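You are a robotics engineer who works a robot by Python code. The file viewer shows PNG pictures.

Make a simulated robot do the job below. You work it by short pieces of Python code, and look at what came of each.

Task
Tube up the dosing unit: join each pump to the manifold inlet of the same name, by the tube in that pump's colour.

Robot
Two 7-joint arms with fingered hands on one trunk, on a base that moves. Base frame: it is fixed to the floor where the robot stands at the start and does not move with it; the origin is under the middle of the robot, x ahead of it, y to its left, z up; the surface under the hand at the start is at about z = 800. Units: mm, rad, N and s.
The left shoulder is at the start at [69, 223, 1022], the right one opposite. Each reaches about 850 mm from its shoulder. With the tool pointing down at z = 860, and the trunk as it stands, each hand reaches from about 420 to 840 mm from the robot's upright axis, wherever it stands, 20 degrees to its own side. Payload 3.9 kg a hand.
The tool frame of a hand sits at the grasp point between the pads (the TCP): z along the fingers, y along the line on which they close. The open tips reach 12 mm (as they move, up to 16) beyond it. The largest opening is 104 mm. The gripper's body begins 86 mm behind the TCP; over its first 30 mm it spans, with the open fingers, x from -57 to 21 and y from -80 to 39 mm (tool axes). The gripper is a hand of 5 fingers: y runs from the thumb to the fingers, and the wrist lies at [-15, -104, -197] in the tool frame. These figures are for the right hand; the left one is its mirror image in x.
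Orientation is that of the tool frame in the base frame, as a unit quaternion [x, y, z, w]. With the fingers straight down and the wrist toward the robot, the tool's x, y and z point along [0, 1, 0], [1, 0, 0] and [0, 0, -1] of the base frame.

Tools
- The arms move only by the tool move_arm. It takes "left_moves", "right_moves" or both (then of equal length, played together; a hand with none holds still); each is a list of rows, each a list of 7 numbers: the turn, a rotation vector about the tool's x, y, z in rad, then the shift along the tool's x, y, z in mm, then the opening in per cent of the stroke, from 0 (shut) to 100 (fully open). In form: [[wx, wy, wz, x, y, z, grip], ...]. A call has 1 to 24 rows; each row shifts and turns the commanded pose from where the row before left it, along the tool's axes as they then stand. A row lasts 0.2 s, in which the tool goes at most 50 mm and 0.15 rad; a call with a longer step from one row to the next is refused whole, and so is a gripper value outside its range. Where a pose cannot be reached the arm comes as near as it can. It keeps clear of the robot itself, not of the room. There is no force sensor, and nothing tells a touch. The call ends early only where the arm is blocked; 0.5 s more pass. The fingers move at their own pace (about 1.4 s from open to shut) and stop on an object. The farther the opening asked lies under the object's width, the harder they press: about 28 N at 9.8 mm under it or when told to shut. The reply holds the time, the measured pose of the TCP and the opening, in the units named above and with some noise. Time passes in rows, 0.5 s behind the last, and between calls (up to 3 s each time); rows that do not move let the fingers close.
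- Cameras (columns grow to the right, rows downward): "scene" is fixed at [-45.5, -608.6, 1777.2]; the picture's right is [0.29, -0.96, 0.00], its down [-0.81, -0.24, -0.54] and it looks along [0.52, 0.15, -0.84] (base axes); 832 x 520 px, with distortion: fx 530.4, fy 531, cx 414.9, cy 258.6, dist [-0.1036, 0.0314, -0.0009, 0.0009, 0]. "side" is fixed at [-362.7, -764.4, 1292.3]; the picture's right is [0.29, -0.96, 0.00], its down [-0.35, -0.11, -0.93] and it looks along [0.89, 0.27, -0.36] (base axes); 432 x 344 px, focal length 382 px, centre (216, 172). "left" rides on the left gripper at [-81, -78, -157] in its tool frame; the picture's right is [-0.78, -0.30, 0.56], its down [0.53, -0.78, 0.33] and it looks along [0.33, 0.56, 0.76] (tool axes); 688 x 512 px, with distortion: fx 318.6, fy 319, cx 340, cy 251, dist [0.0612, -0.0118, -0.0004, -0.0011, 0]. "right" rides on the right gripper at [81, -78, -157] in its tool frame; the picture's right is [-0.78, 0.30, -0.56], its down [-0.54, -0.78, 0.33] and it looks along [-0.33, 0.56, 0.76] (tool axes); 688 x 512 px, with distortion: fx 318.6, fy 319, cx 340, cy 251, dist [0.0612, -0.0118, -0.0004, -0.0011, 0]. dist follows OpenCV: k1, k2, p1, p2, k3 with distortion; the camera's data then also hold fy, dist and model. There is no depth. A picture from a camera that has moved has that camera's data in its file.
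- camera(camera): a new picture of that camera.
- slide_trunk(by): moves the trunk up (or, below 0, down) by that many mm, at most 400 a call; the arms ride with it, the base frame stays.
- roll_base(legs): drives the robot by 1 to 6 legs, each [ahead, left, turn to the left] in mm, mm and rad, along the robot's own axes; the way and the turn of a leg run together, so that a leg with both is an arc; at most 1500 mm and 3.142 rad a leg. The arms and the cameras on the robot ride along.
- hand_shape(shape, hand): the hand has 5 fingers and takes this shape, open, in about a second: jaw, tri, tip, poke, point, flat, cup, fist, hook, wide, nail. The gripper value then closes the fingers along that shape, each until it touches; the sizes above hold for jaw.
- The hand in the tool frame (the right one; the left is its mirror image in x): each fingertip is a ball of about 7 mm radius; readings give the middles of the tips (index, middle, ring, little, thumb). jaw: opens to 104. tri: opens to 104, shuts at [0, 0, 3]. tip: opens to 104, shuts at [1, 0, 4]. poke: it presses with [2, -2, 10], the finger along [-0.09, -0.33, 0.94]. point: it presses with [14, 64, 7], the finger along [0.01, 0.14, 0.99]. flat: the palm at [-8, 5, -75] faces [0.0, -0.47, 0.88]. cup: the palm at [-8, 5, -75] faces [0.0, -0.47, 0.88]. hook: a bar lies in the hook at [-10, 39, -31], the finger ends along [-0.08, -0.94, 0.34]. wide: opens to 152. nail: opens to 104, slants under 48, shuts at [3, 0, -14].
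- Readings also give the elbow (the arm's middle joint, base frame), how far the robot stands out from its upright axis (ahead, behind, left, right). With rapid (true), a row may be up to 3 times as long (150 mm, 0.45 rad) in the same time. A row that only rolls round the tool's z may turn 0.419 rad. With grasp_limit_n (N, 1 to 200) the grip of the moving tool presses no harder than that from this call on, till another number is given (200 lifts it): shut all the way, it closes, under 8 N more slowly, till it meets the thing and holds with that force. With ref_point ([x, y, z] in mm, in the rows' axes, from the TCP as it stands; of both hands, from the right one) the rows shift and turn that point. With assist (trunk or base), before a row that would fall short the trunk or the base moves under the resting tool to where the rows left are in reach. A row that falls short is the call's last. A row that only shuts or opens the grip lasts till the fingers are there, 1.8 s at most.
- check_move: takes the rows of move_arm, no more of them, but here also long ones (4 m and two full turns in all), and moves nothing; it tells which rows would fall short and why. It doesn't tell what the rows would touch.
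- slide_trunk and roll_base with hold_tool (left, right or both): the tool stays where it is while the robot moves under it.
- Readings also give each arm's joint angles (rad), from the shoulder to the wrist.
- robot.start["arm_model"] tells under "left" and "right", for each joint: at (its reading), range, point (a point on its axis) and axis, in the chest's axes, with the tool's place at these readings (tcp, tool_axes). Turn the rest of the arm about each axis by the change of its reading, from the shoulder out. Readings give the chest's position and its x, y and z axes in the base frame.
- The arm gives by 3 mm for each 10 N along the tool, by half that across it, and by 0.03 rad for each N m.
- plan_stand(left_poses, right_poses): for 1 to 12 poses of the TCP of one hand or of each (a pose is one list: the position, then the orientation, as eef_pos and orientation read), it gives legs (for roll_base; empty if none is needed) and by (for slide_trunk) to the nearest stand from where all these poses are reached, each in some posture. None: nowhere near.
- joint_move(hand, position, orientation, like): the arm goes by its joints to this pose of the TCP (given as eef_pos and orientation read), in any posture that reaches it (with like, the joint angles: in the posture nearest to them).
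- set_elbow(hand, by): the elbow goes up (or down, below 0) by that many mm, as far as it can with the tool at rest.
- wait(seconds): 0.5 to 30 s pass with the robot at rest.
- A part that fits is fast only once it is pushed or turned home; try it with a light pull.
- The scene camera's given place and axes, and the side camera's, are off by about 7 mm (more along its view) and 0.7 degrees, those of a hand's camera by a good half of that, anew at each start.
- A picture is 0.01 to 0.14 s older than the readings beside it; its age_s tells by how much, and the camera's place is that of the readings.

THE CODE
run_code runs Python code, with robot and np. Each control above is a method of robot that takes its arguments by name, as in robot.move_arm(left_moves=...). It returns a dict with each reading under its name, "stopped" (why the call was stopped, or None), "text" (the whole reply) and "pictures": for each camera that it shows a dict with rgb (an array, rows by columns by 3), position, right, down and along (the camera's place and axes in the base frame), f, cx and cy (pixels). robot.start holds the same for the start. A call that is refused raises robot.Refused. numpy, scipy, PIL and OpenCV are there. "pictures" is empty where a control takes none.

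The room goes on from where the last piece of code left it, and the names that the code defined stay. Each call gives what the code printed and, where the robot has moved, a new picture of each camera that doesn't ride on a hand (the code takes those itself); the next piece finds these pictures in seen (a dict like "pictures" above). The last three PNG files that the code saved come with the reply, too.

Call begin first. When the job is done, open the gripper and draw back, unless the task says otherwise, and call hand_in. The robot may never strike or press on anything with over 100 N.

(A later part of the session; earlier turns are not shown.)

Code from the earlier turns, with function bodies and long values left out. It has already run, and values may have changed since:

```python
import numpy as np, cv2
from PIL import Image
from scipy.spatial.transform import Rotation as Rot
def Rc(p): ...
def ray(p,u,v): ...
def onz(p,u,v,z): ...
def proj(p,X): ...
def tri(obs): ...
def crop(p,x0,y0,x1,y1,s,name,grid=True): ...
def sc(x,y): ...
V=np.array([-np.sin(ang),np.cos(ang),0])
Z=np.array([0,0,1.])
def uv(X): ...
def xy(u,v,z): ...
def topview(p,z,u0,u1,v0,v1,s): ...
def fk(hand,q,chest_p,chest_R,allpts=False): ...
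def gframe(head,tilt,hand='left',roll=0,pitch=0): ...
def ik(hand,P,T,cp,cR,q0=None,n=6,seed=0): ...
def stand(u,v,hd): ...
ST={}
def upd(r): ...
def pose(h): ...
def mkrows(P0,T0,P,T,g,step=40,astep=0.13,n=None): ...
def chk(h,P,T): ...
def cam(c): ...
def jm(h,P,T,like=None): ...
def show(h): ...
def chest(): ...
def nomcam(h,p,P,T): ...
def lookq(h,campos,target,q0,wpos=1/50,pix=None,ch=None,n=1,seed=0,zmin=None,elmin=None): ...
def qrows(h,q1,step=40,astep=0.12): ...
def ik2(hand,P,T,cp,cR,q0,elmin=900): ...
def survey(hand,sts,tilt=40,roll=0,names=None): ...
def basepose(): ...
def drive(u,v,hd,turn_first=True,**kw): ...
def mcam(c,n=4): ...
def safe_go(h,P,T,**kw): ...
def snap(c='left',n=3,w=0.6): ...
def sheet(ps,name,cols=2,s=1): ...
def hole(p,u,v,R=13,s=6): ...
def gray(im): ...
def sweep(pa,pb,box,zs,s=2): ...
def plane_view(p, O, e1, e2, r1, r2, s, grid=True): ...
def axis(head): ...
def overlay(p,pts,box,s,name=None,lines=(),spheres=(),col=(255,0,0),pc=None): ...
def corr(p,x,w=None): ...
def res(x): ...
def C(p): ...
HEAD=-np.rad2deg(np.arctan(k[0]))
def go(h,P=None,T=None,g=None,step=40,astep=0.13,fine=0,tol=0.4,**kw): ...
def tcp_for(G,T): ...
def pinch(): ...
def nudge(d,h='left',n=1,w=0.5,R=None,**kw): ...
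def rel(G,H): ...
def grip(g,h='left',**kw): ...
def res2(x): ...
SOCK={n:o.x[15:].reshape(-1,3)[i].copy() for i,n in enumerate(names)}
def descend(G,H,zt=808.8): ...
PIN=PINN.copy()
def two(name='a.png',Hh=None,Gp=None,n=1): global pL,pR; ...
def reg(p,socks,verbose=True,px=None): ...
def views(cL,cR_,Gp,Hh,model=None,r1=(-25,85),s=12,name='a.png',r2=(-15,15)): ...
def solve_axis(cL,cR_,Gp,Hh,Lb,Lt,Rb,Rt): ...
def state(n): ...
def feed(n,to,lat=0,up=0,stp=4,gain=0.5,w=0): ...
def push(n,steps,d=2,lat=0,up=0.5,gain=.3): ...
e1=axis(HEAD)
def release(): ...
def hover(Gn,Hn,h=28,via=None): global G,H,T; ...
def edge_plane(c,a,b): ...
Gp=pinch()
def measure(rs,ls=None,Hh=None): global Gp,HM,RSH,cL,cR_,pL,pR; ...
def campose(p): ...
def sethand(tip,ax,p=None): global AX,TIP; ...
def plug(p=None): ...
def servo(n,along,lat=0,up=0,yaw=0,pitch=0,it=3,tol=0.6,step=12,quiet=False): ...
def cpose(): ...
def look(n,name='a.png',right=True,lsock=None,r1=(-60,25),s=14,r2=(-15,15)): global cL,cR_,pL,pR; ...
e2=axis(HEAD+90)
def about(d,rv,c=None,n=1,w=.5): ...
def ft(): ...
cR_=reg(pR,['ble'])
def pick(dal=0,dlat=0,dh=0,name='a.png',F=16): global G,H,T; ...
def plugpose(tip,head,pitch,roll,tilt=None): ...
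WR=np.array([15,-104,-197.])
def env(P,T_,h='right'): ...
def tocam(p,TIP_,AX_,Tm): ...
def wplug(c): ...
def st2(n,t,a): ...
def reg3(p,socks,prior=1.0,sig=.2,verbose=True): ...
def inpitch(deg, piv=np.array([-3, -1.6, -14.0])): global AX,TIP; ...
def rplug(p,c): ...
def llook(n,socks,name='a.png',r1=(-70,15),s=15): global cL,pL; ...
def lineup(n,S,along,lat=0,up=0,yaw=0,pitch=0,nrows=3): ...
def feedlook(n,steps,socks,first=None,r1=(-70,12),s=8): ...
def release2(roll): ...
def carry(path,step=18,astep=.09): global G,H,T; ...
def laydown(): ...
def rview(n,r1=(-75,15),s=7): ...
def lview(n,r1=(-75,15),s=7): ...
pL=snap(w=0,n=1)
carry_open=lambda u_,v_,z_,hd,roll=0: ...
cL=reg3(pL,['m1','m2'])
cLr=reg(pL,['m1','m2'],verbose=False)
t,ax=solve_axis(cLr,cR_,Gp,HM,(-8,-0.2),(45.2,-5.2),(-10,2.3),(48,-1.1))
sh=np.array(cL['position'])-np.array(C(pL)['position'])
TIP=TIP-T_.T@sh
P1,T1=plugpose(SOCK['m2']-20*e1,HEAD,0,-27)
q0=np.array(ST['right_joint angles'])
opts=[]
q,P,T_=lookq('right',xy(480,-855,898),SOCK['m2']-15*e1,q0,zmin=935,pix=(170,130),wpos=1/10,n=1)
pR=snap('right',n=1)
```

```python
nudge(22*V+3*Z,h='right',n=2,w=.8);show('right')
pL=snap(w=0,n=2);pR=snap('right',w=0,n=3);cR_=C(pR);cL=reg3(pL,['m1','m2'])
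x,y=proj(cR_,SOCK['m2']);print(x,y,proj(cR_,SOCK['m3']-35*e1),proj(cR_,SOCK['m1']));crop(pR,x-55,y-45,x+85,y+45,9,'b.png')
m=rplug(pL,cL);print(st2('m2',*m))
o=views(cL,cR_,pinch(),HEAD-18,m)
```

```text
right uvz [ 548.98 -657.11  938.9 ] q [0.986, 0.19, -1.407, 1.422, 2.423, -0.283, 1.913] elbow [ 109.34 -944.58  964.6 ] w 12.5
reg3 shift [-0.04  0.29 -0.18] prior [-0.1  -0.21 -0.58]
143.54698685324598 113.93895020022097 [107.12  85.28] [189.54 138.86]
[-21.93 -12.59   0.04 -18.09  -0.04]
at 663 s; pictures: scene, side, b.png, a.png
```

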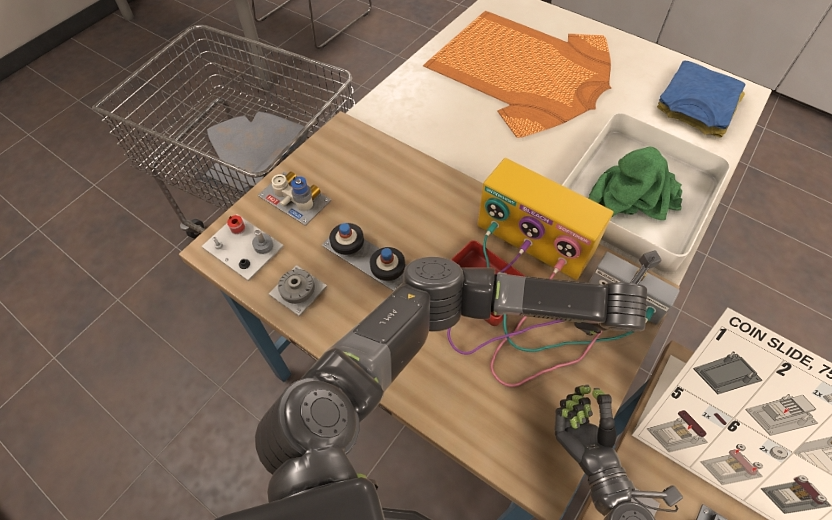

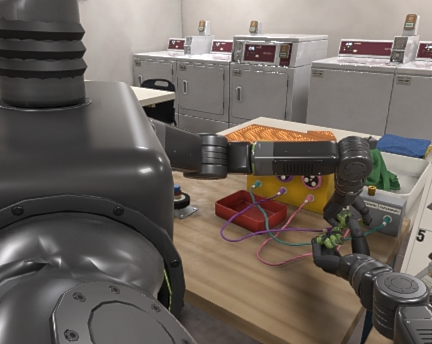

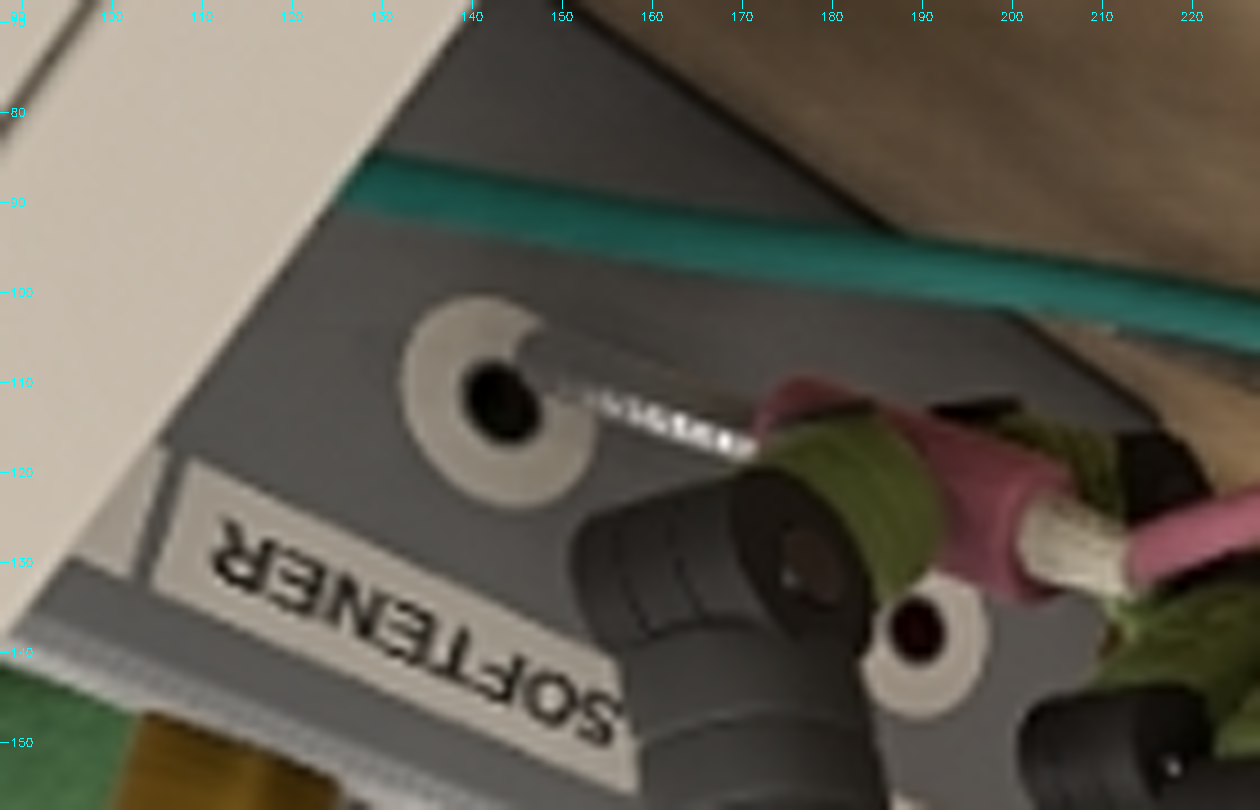

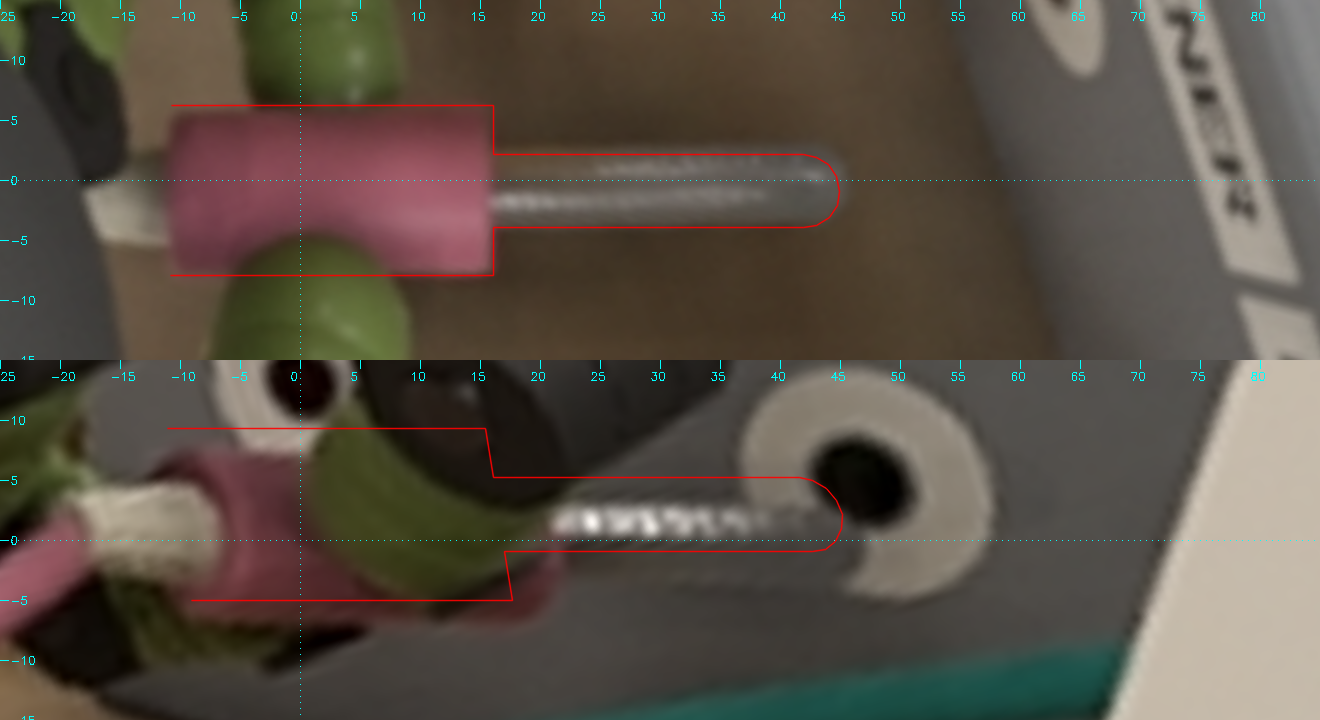

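```python
def regpx(p,pts):
    c=C(p);ds=[]
    for X,h in pts:
        o_,d_=ray(c,*h);v=X-o_;ds.append(v-(v@d_)*d_);print('shift',uv(ds[-1]))
    c=dict(c);c['position']=c['position']+np.mean(ds,0);return c
cR_=regpx(pR,[(SOCK['m2'],(143.2,112.2)),(SOCK['m1'],(189.4,137.3))]);RPOS=np.array(cR_['position'])
Gp=pinch();HM=HEAD-18
o=views(cL,cR_,Gp,HM,None)
cR2=dict(cR_);cR2['rgb']=np.clip((pR['rgb'].astype(float)-30)*2.5,0,255).astype('u1')
o2=views(None,cR2,Gp,HM,None,name=None)
sheet(o+o2,'a.png',cols=1)
```

```text
shift [-0.13  0.66  1.34]
shift [-0.16  0.6   1.5 ]
at 663 s; pictures: a.png
```

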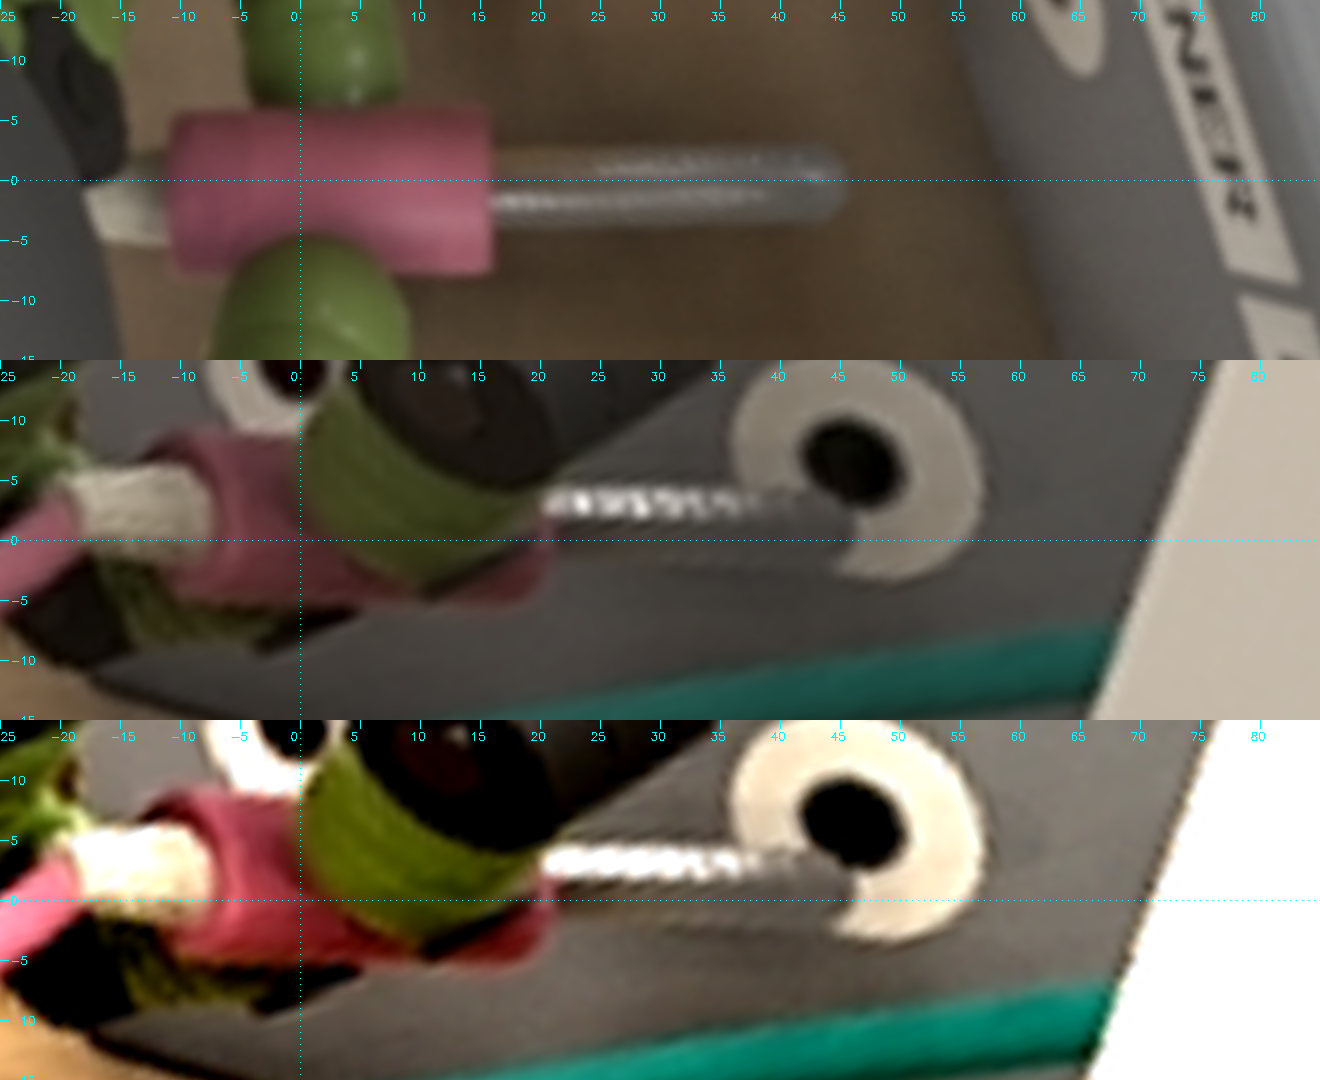

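```python
t,ax=solve_axis(cL,cR_,Gp,HM,(-8,-1.0),(45.6,-0.1),(-8,2.2),(46.5,0.8));sethand(t,ax)
P_,T_=campose(pL);sh=np.array(cL['position'])-np.array(C(pL)['position']);TIP=TIP-T_.T@sh;print(TIP,st2('m2',t,ax))
S=st2('m2',t,ax)
P0,T0=pose('left');w=Rot.align_vectors([e1],[T0@AX])[0].as_rotvec()
about((-12-S[0])*e1-S[1]*e2-S[2]*Z,w,c=TIP,n=6)
def both(n,socks,r1=(-75,15),s=14,name='a.png'):
    global pR
    S,im=llook(n,socks,name=None,r1=r1,s=s)
    pR=snap('right',w=0,n=3);c=dict(C(pR));c['position']=RPOS;c['rgb']=np.clip((pR['rgb'].astype(float)-20)*1.8,0,255).astype('u1')
    im2=views(None,c,SOCK[n],HEAD,rplug(pL,cL),r1=r1,s=s,name=None)[0]
    sheet([im,im2],name,cols=1);return S
S=both('m2',['m1','m2'])
```

```text
TIP [-43.53  -3.5    6.16] AX [-0.891, -0.043, 0.451]
[-43.64  -3.83   6.17] [-20.82 -12.21  -1.46 -17.12  -1.66]
reg3 shift [0.43 0.33 0.77] prior [-0.05  0.05  0.51]
rstate [-12.89  -1.07   0.99   0.06   0.07] state [-13.37  -1.37   0.73   0.06   0.07] (6.3, [-5.2, 8.8, -13.3], [-2.1, -14.5, -14.6])
at 665 s; pictures: scene, side, a.png
```

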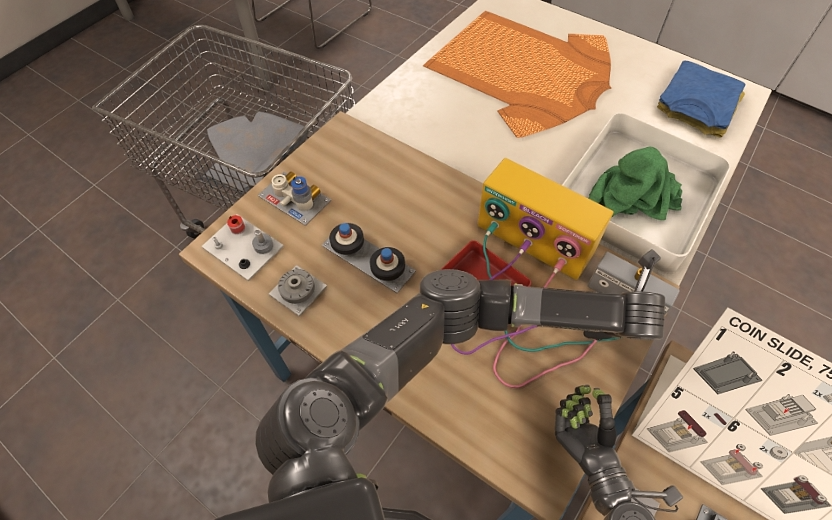

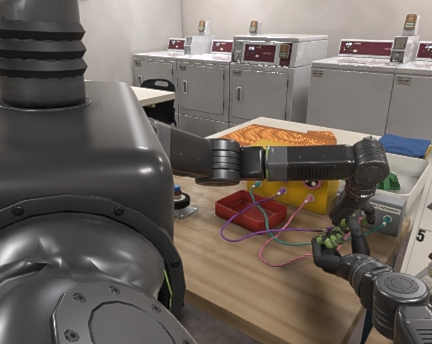

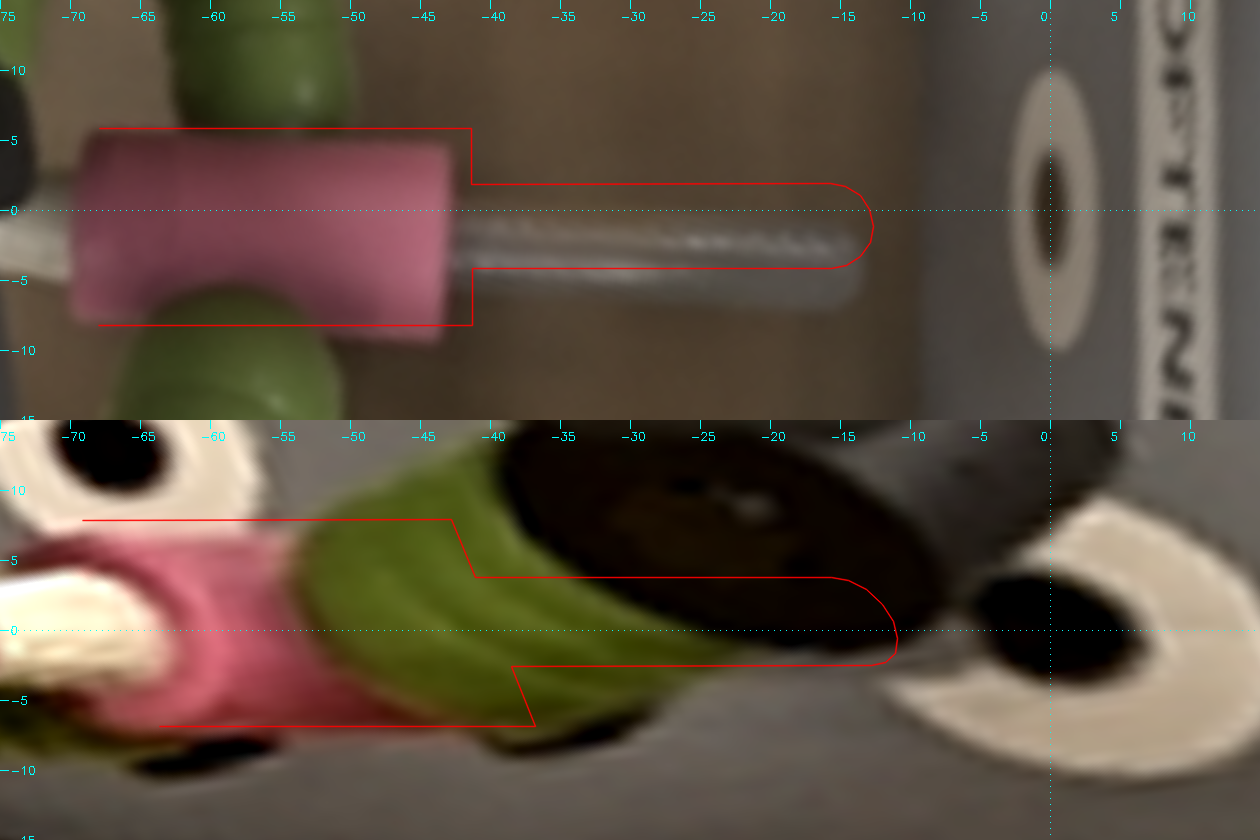

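```python
def setplug(n,tipS,bodyS):
    # tipS=(along,lat,up) of the tip, bodyS=(along,lat,up) of a point on the body, in the last registered left picture
    global TIP,AX
    f=lambda s:SOCK[n]+s[0]*e1+s[1]*e2+s[2]*Z
    t=f(tipS);ax=t-f(bodyS);ax/=np.linalg.norm(ax)
    P_,T_=campose(pL);P_=P_+np.array(cL['position'])-np.array(C(pL)['position'])
    TIP=T_.T@(t-P_);AX=T_.T@ax;S=st2(n,t,ax);print(TIP,AX,S);return S
S=setplug('m2',(-13.3,-4.1,0.8),(-67,-1.3,0.6))
lineup('m2',S,-6,yaw=-0.5)
S=both('m2',['m1','m2'])
```

```text
[-42.47  -6.41   7.32] [-0.88 -0.09  0.47] [-13.3   -4.1    0.8   -2.98   0.21]
reg3 shift [-0.32 -0.13  0.55] prior [-0.44  0.22  0.38]
rstate [-5.91  1.78 -0.36 -0.43  0.34] state [-6.03  2.13 -0.53 -0.43  0.34] (6.4, [-5.2, 8.8, -13.3], [-2.1, -14.5, -14.6])
at 667 s; pictures: scene, side, a.png
```

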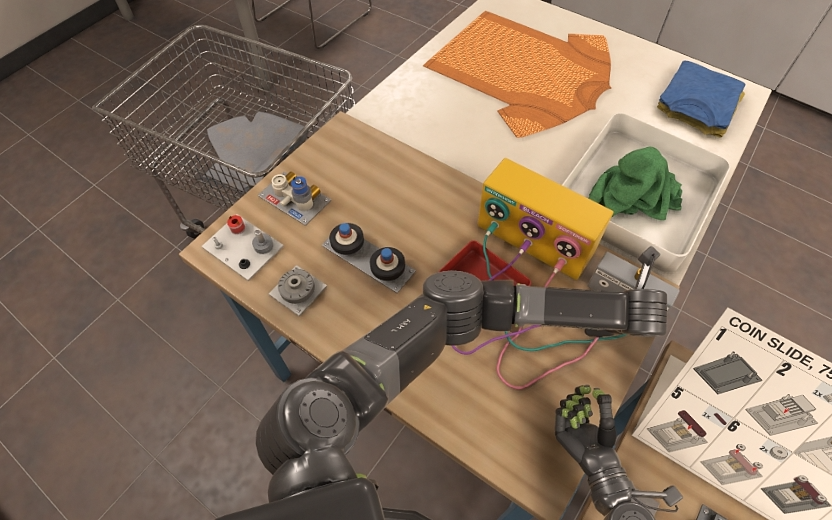

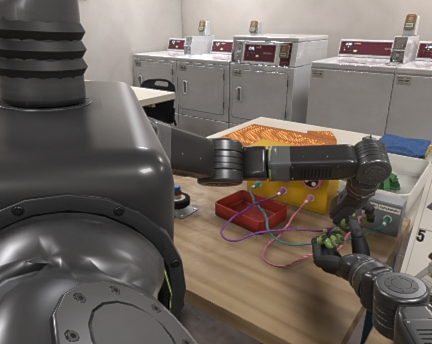

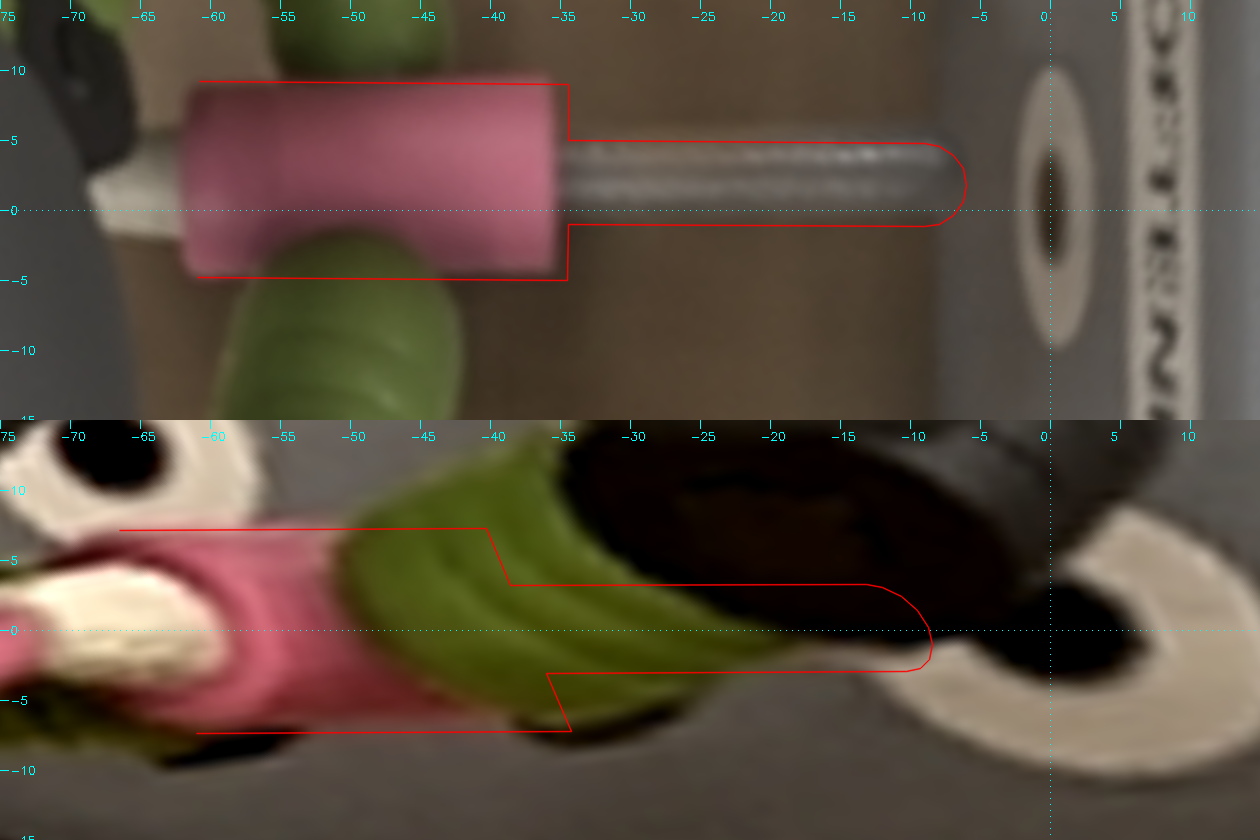

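```python
S=setplug('m2',(-6.3,2.7,0.6),(-60,2.1,0.2))
nudge(2*e1-2.5*e2-0.5*Z,n=2)
S=both('m2',['m1'])
```

```text
[-42.76  -6.     6.02] [-0.88 -0.08  0.46] [-6.3   2.7   0.6   0.64  0.43]
reg3 shift [-0.87 -0.14 -0.46] prior [-0.47  0.23 -0.26]
rstate [-3.92 -0.37 -0.29  0.62  0.46] state [-3.53  0.01 -0.1   0.62  0.46] (6.4, [-5.2, 8.8, -13.3], [-2.1, -14.5, -14.6])
at 668 s; pictures: scene, side, a.png
```

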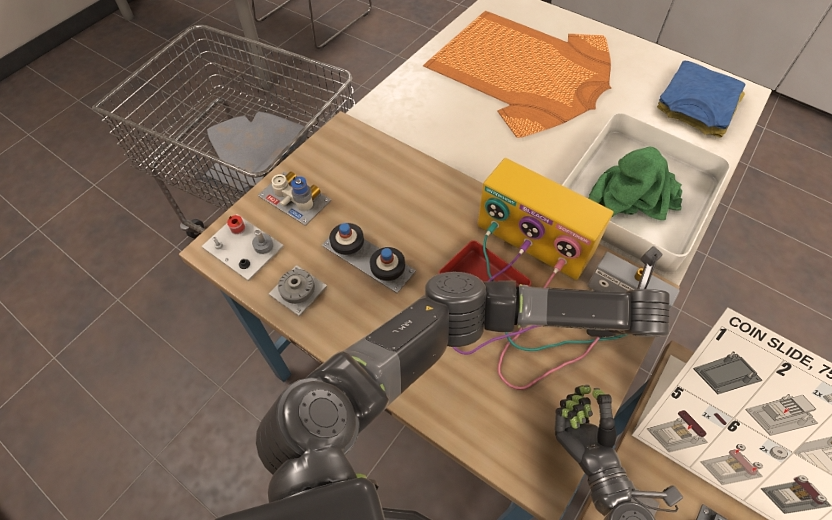

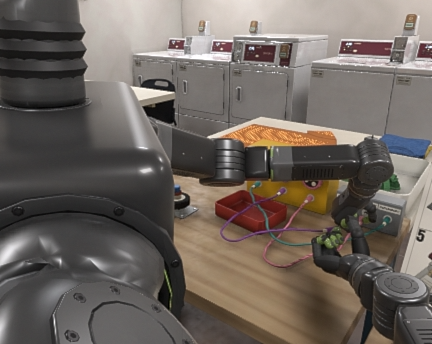

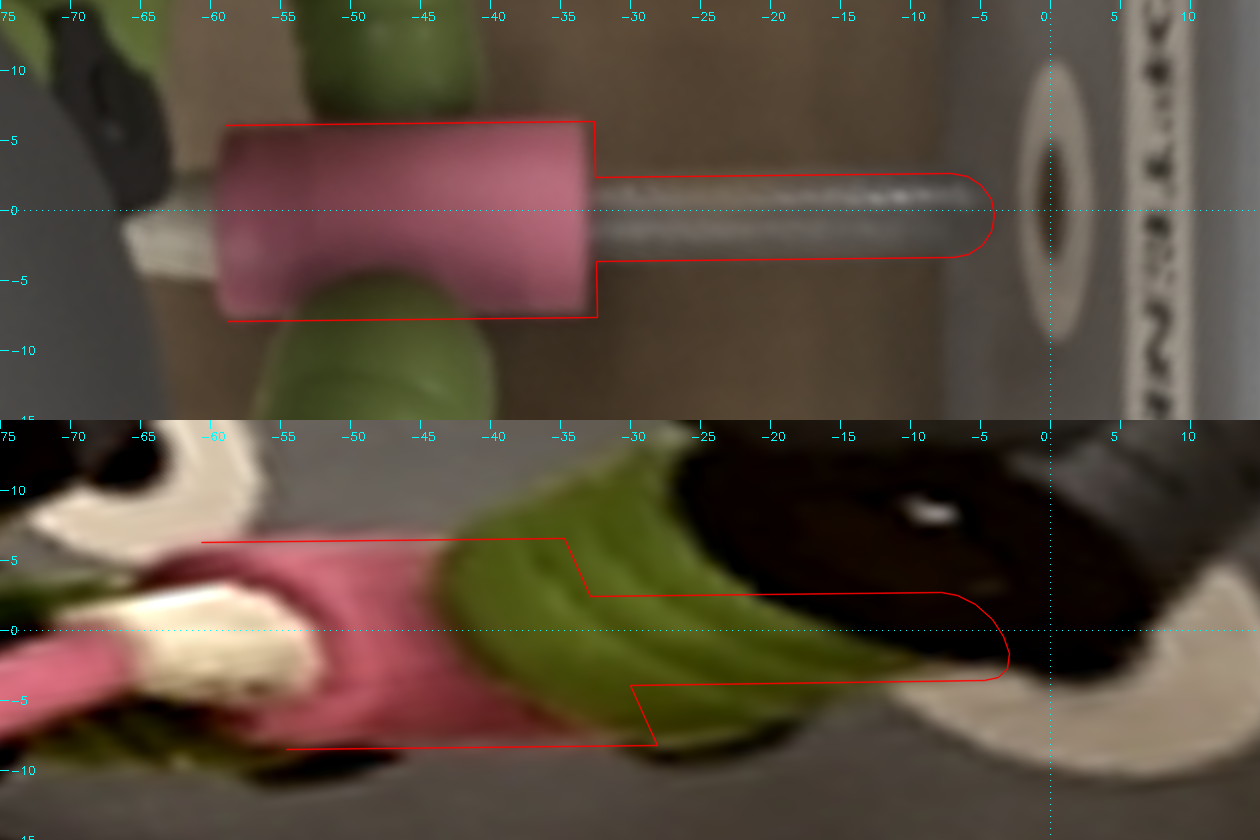

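```python
feedlook('m2',[2.5,2,2,2.5],['m1'],first=0.7*e2-0.9*Z)
```

```text
[-1.42  0.48 -1.44  0.79  0.53] [-1.3   1.51 -1.15] (6.5, [-5.2, 8.8, -13.3], [-1.4, -14.0, -14.8])
[ 0.51 -0.11 -0.96  0.7   0.5 ] [ 1.37  0.05 -0.72] (5.7, [-3.6, 9.1, -12.6], [-1.4, -14.0, -14.8])
[ 1.99 -0.09 -1.04  0.69  0.5 ] [ 1.39 -0.27 -1.22] (5.8, [-3.1, 9.3, -12.4], [-1.4, -14.0, -14.8])
[ 4.39 -0.6  -0.44  0.72  0.52] [ 3.9  -0.46 -0.51] (5.9, [-3.1, 9.3, -12.4], [-1.4, -14.0, -14.8])
at 673 s; pictures: scene, side, a.png
```

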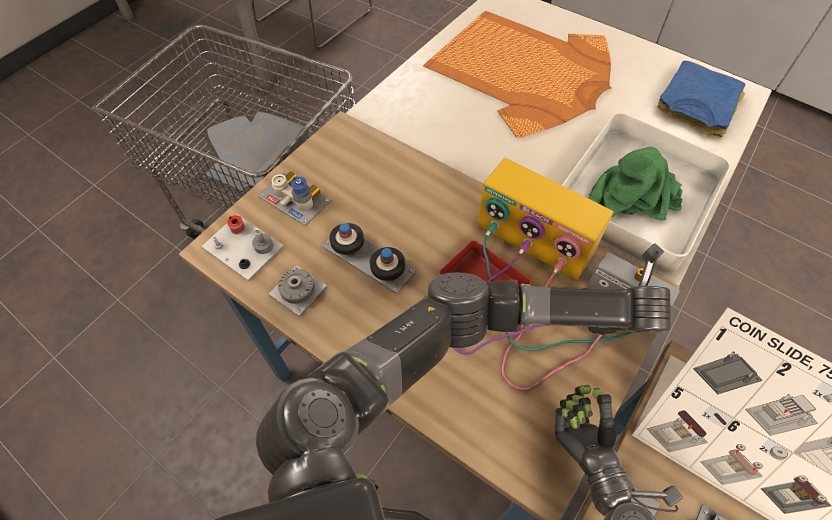

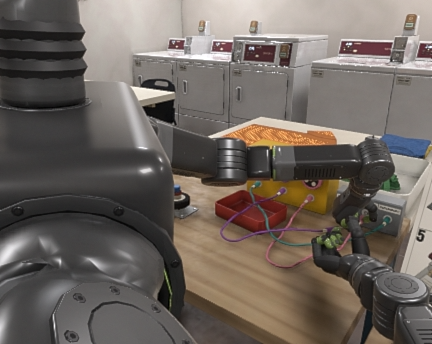

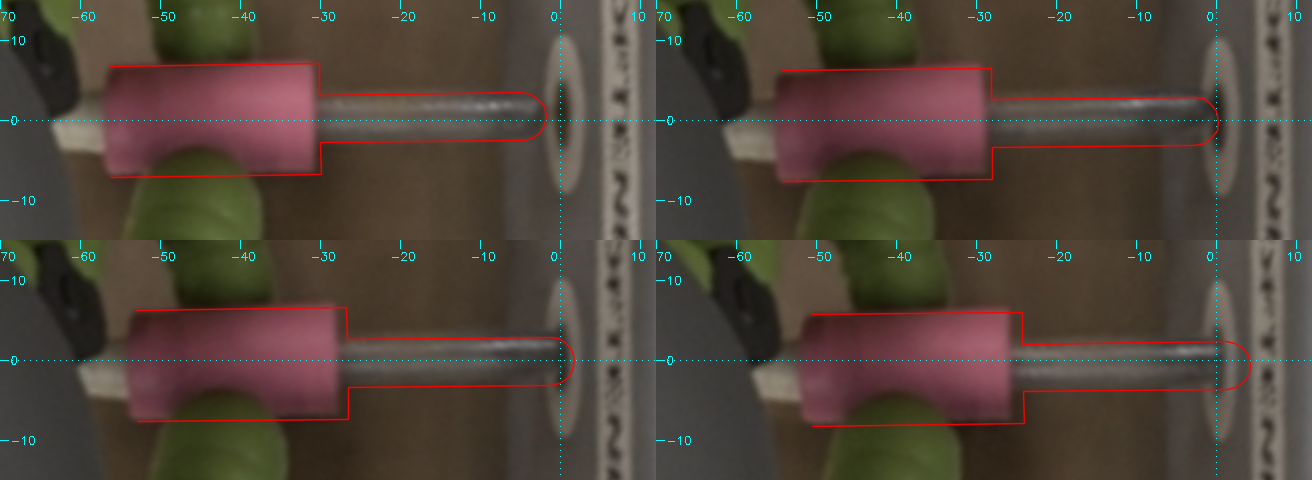

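```python
feedlook('m2',[2,2.5,3,3],None,first=0.5*e2+0.5*Z)
```

```text
[ 6.71  1.24 -1.1   0.63  0.52] [ 5.7   1.18 -0.81] (5.9, [-3.1, 9.3, -12.4], [-1.4, -14.0, -14.8])
[9.18 0.9  0.07 0.68 0.47] [ 9.6   0.7  -0.29] (6.1, [-5.4, 7.9, -12.7], [-0.9, -13.0, -14.6])
[10.99  0.85 -0.24  0.72  0.45] [11.49  1.52 -0.56] (6.3, [-4.2, 9.4, -14.1], [-1.7, -12.5, -14.8])
[12.81 -0.14  0.09  0.8   0.51] [13.26  0.24 -0.01] (6.8, [-4.2, 9.4, -14.1], [-1.7, -12.5, -14.8])
at 677 s; pictures: scene, side, a.png
```

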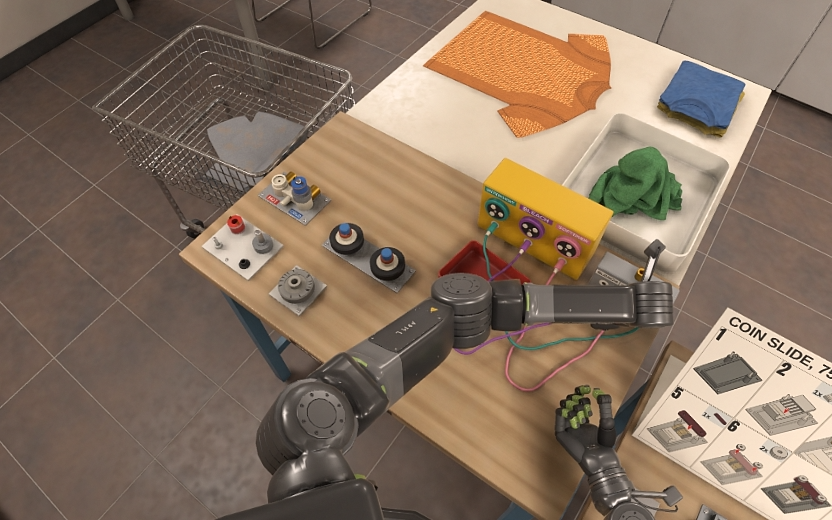

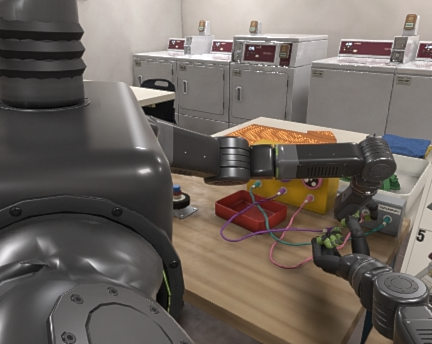

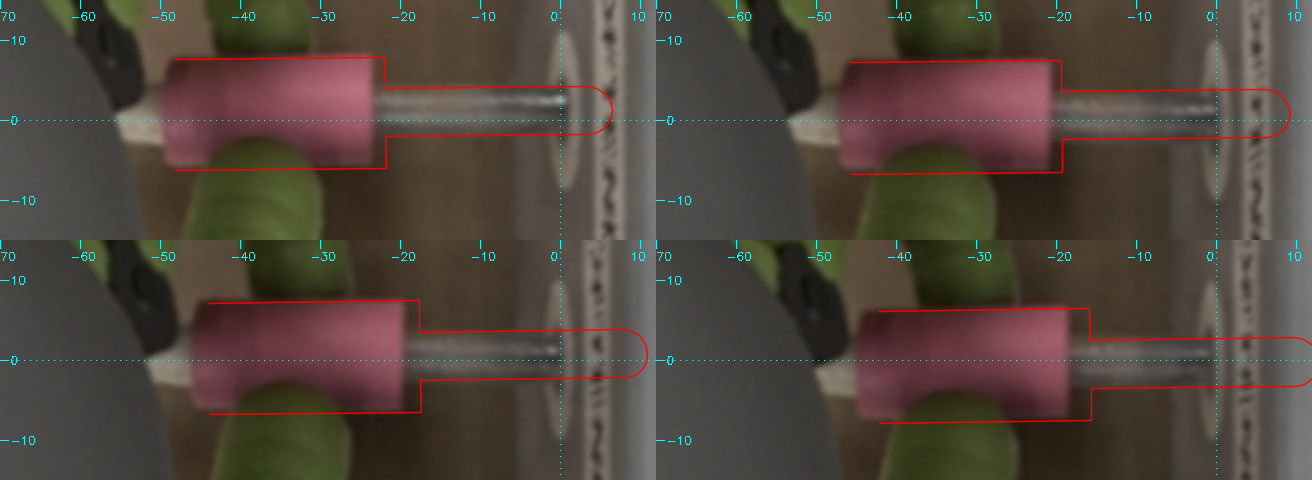

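```python
feedlook('m2',[3,3,3,3,3,3],None)
```

```text
[16.59  0.9   0.54  0.84  0.46] [16.18  0.11  0.2 ] (6.8, [-4.2, 9.4, -14.1], [-1.7, -12.5, -14.8])
[20.41  0.   -0.22  0.77  0.51] [19.61  0.3  -0.07] (6.9, [-4.2, 9.4, -14.1], [-1.7, -12.5, -14.8])
[21.5   0.18  0.41  0.82  0.41] [20.64  0.26  0.76] (6.8, [-5.3, 8.9, -13.3], [-2.4, -12.8, -15.1])
[24.7  -0.3  -0.02  0.85  0.49] [23.84 -0.02  0.12] (6.8, [-5.3, 8.9, -13.3], [-0.1, -13.1, -16.0])
[27.1  -0.64 -0.95  0.83  0.45] [26.9  -0.34 -0.55] (6.7, [-6.7, 8.8, -13.0], [-2.5, -12.0, -15.1])
[30.77  0.97 -1.03  0.82  0.5 ] [30.17  0.59 -0.13] (6.8, [-6.7, 8.8, -13.0], [-2.9, -13.0, -16.1])
at 684 s; pictures: scene, side, a.png
```

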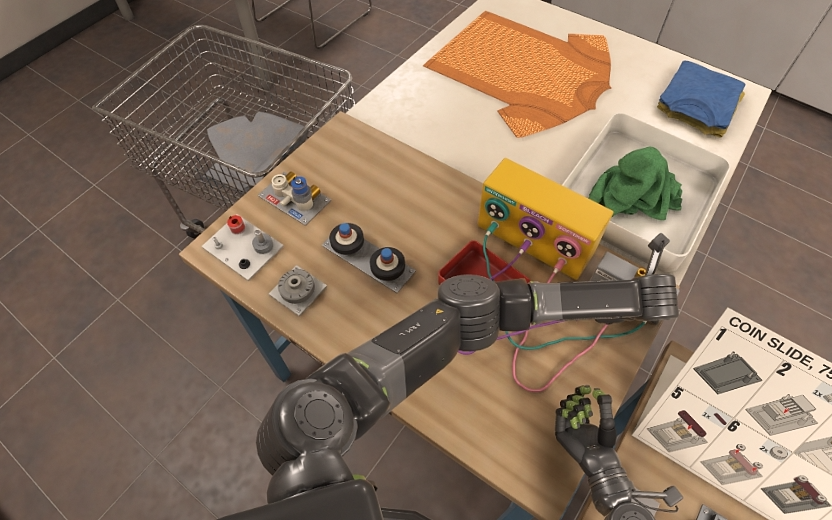

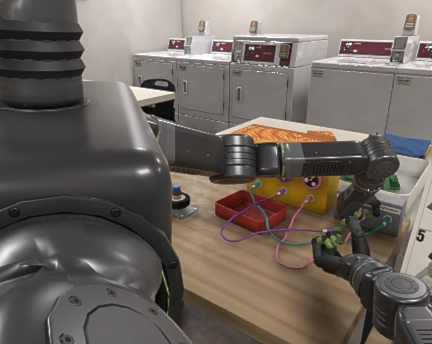

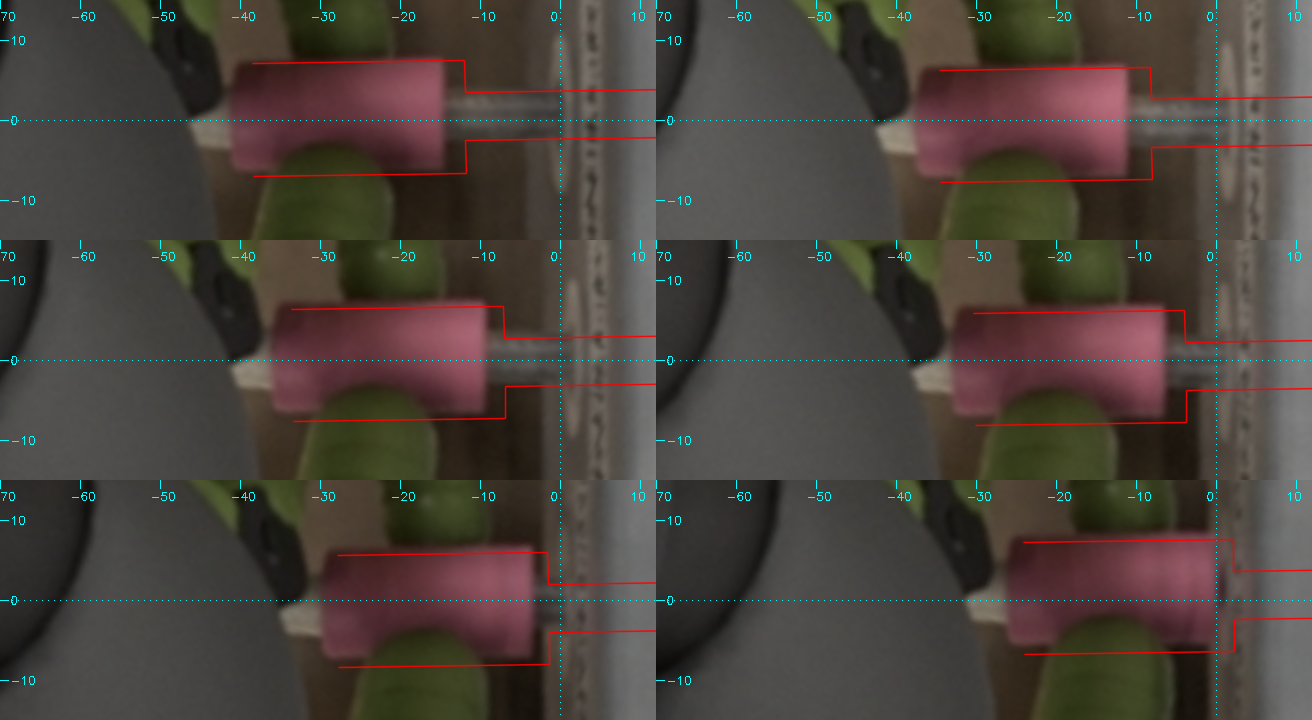

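```python
feedlook('m2',[2.5,2.5,-6.5,-2.5,5,3],None)
```

```text
[32.52 -0.06  0.47  0.7   0.5 ] [31.55  0.12  0.47] (6.8, [-6.7, 8.8, -13.0], [-3.2, -13.9, -15.7])
[32.89 -0.06  0.49  0.7   0.51] [31.89  0.12  0.49] (6.6, [-6.0, 9.4, -13.9], [-1.9, -13.6, -15.8])
[31.84 -0.01  0.26  0.68  0.63] [30.75  0.18  0.46] (5.7, [-2.7, 9.2, -13.3], [-3.4, -13.6, -14.8])
[29.93  0.6   0.99  0.39  0.31] [29.65  0.67  0.36] (5.7, [-4.2, 7.2, -13.6], [-4.1, -14.0, -14.8])
[31.8  -0.17  1.16  0.5   0.25] [31.4  -0.6   0.62] (5.8, [-4.1, 9.1, -12.8], [-1.5, -13.6, -15.4])
[32.55 -0.1  -0.05  0.56  0.07] [32.98 -0.28  0.2 ] (6.7, [-4.1, 9.1, -12.8], [-2.4, -12.9, -14.6])
at 690 s; pictures: scene, side, a.png
```

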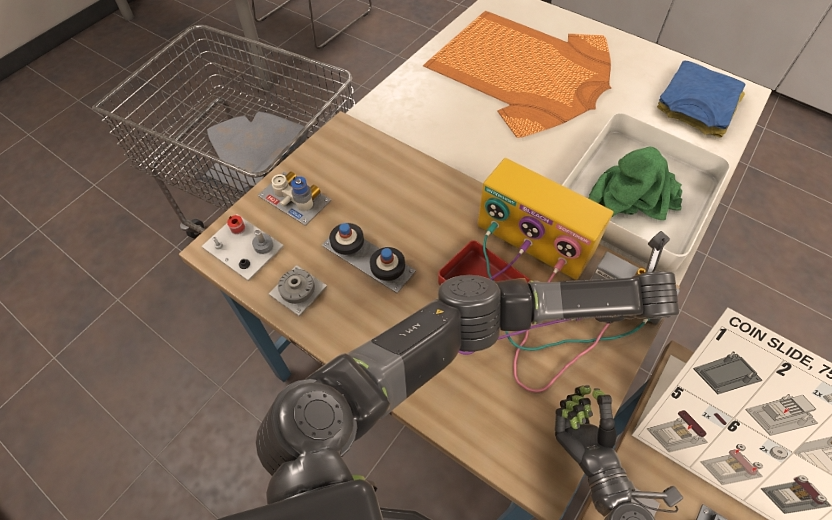

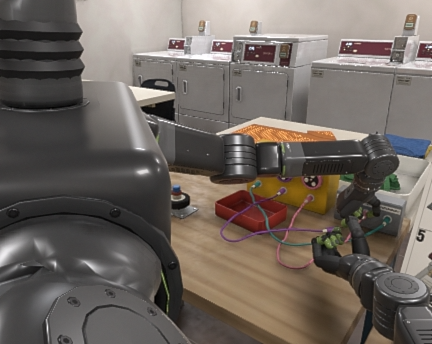

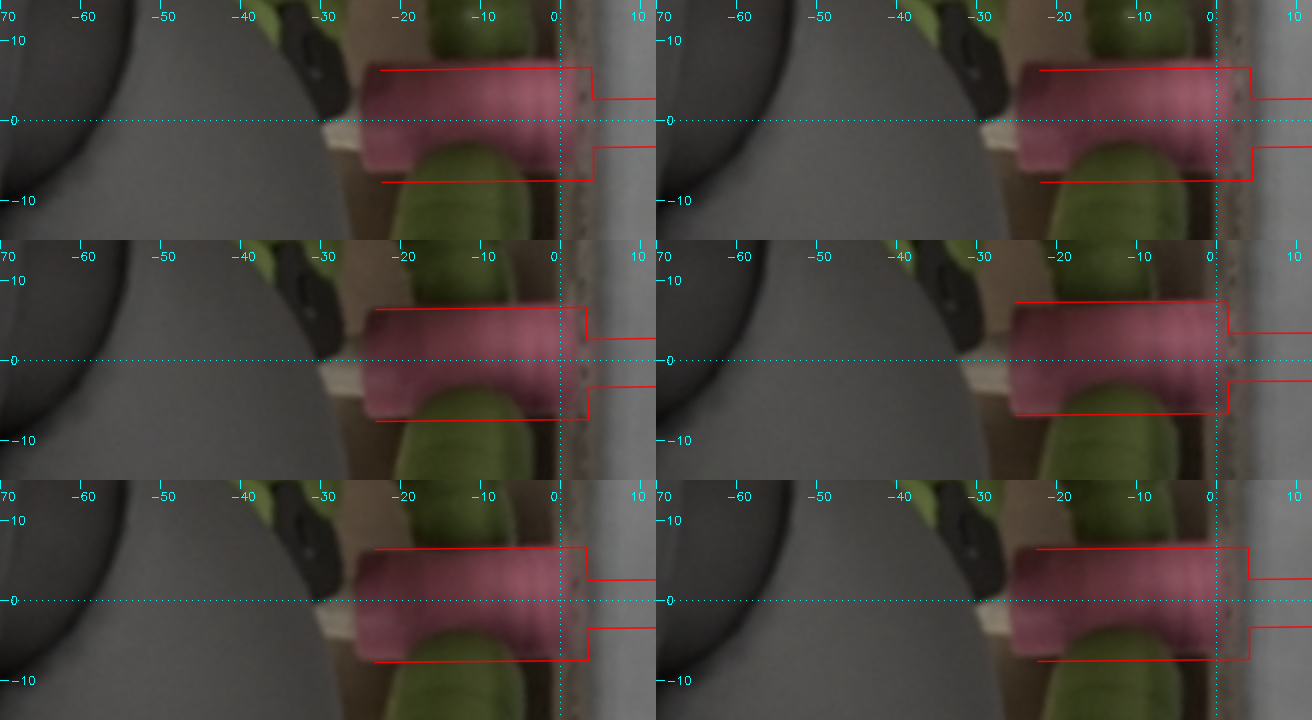

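```python
nudge(-5*e1)
release2(-27)
upd(robot.wait(seconds=.6));show('left')
pL=snap(w=0,n=2);pR=snap('right',w=0,n=2)
Image.fromarray(np.hstack([pL['rgb'],pR['rgb']])).save('b.png')
cL=reg3(pL,['m1']);c=dict(C(pR));c['position']=RPOS
o=views(cL,c,SOCK['m2'],HEAD,(SOCK['m2']+28.5*e1,e1),r1=(-60,20),s=14)
Image.fromarray(topview(cL,808,640,800,-700,-520,5)).save('c.png')
```

```text
grip 28 29.0 [-2.0, 21.6, -12.4] [-2.5, -23.0, -14.7]
left uvz [ 756.66 -631.65  866.6 ] q [1.096, 0.668, -0.913, 1.292, 0.67, -1.78, 2.92] elbow [ 511.73 -392.12 1031.7 ] w 29.0
reg3 shift [-0.    0.42 -0.16] prior [-0.49  0.16 -0.3 ]
at 695 s; pictures: scene, side, b.png, a.png, c.png
```

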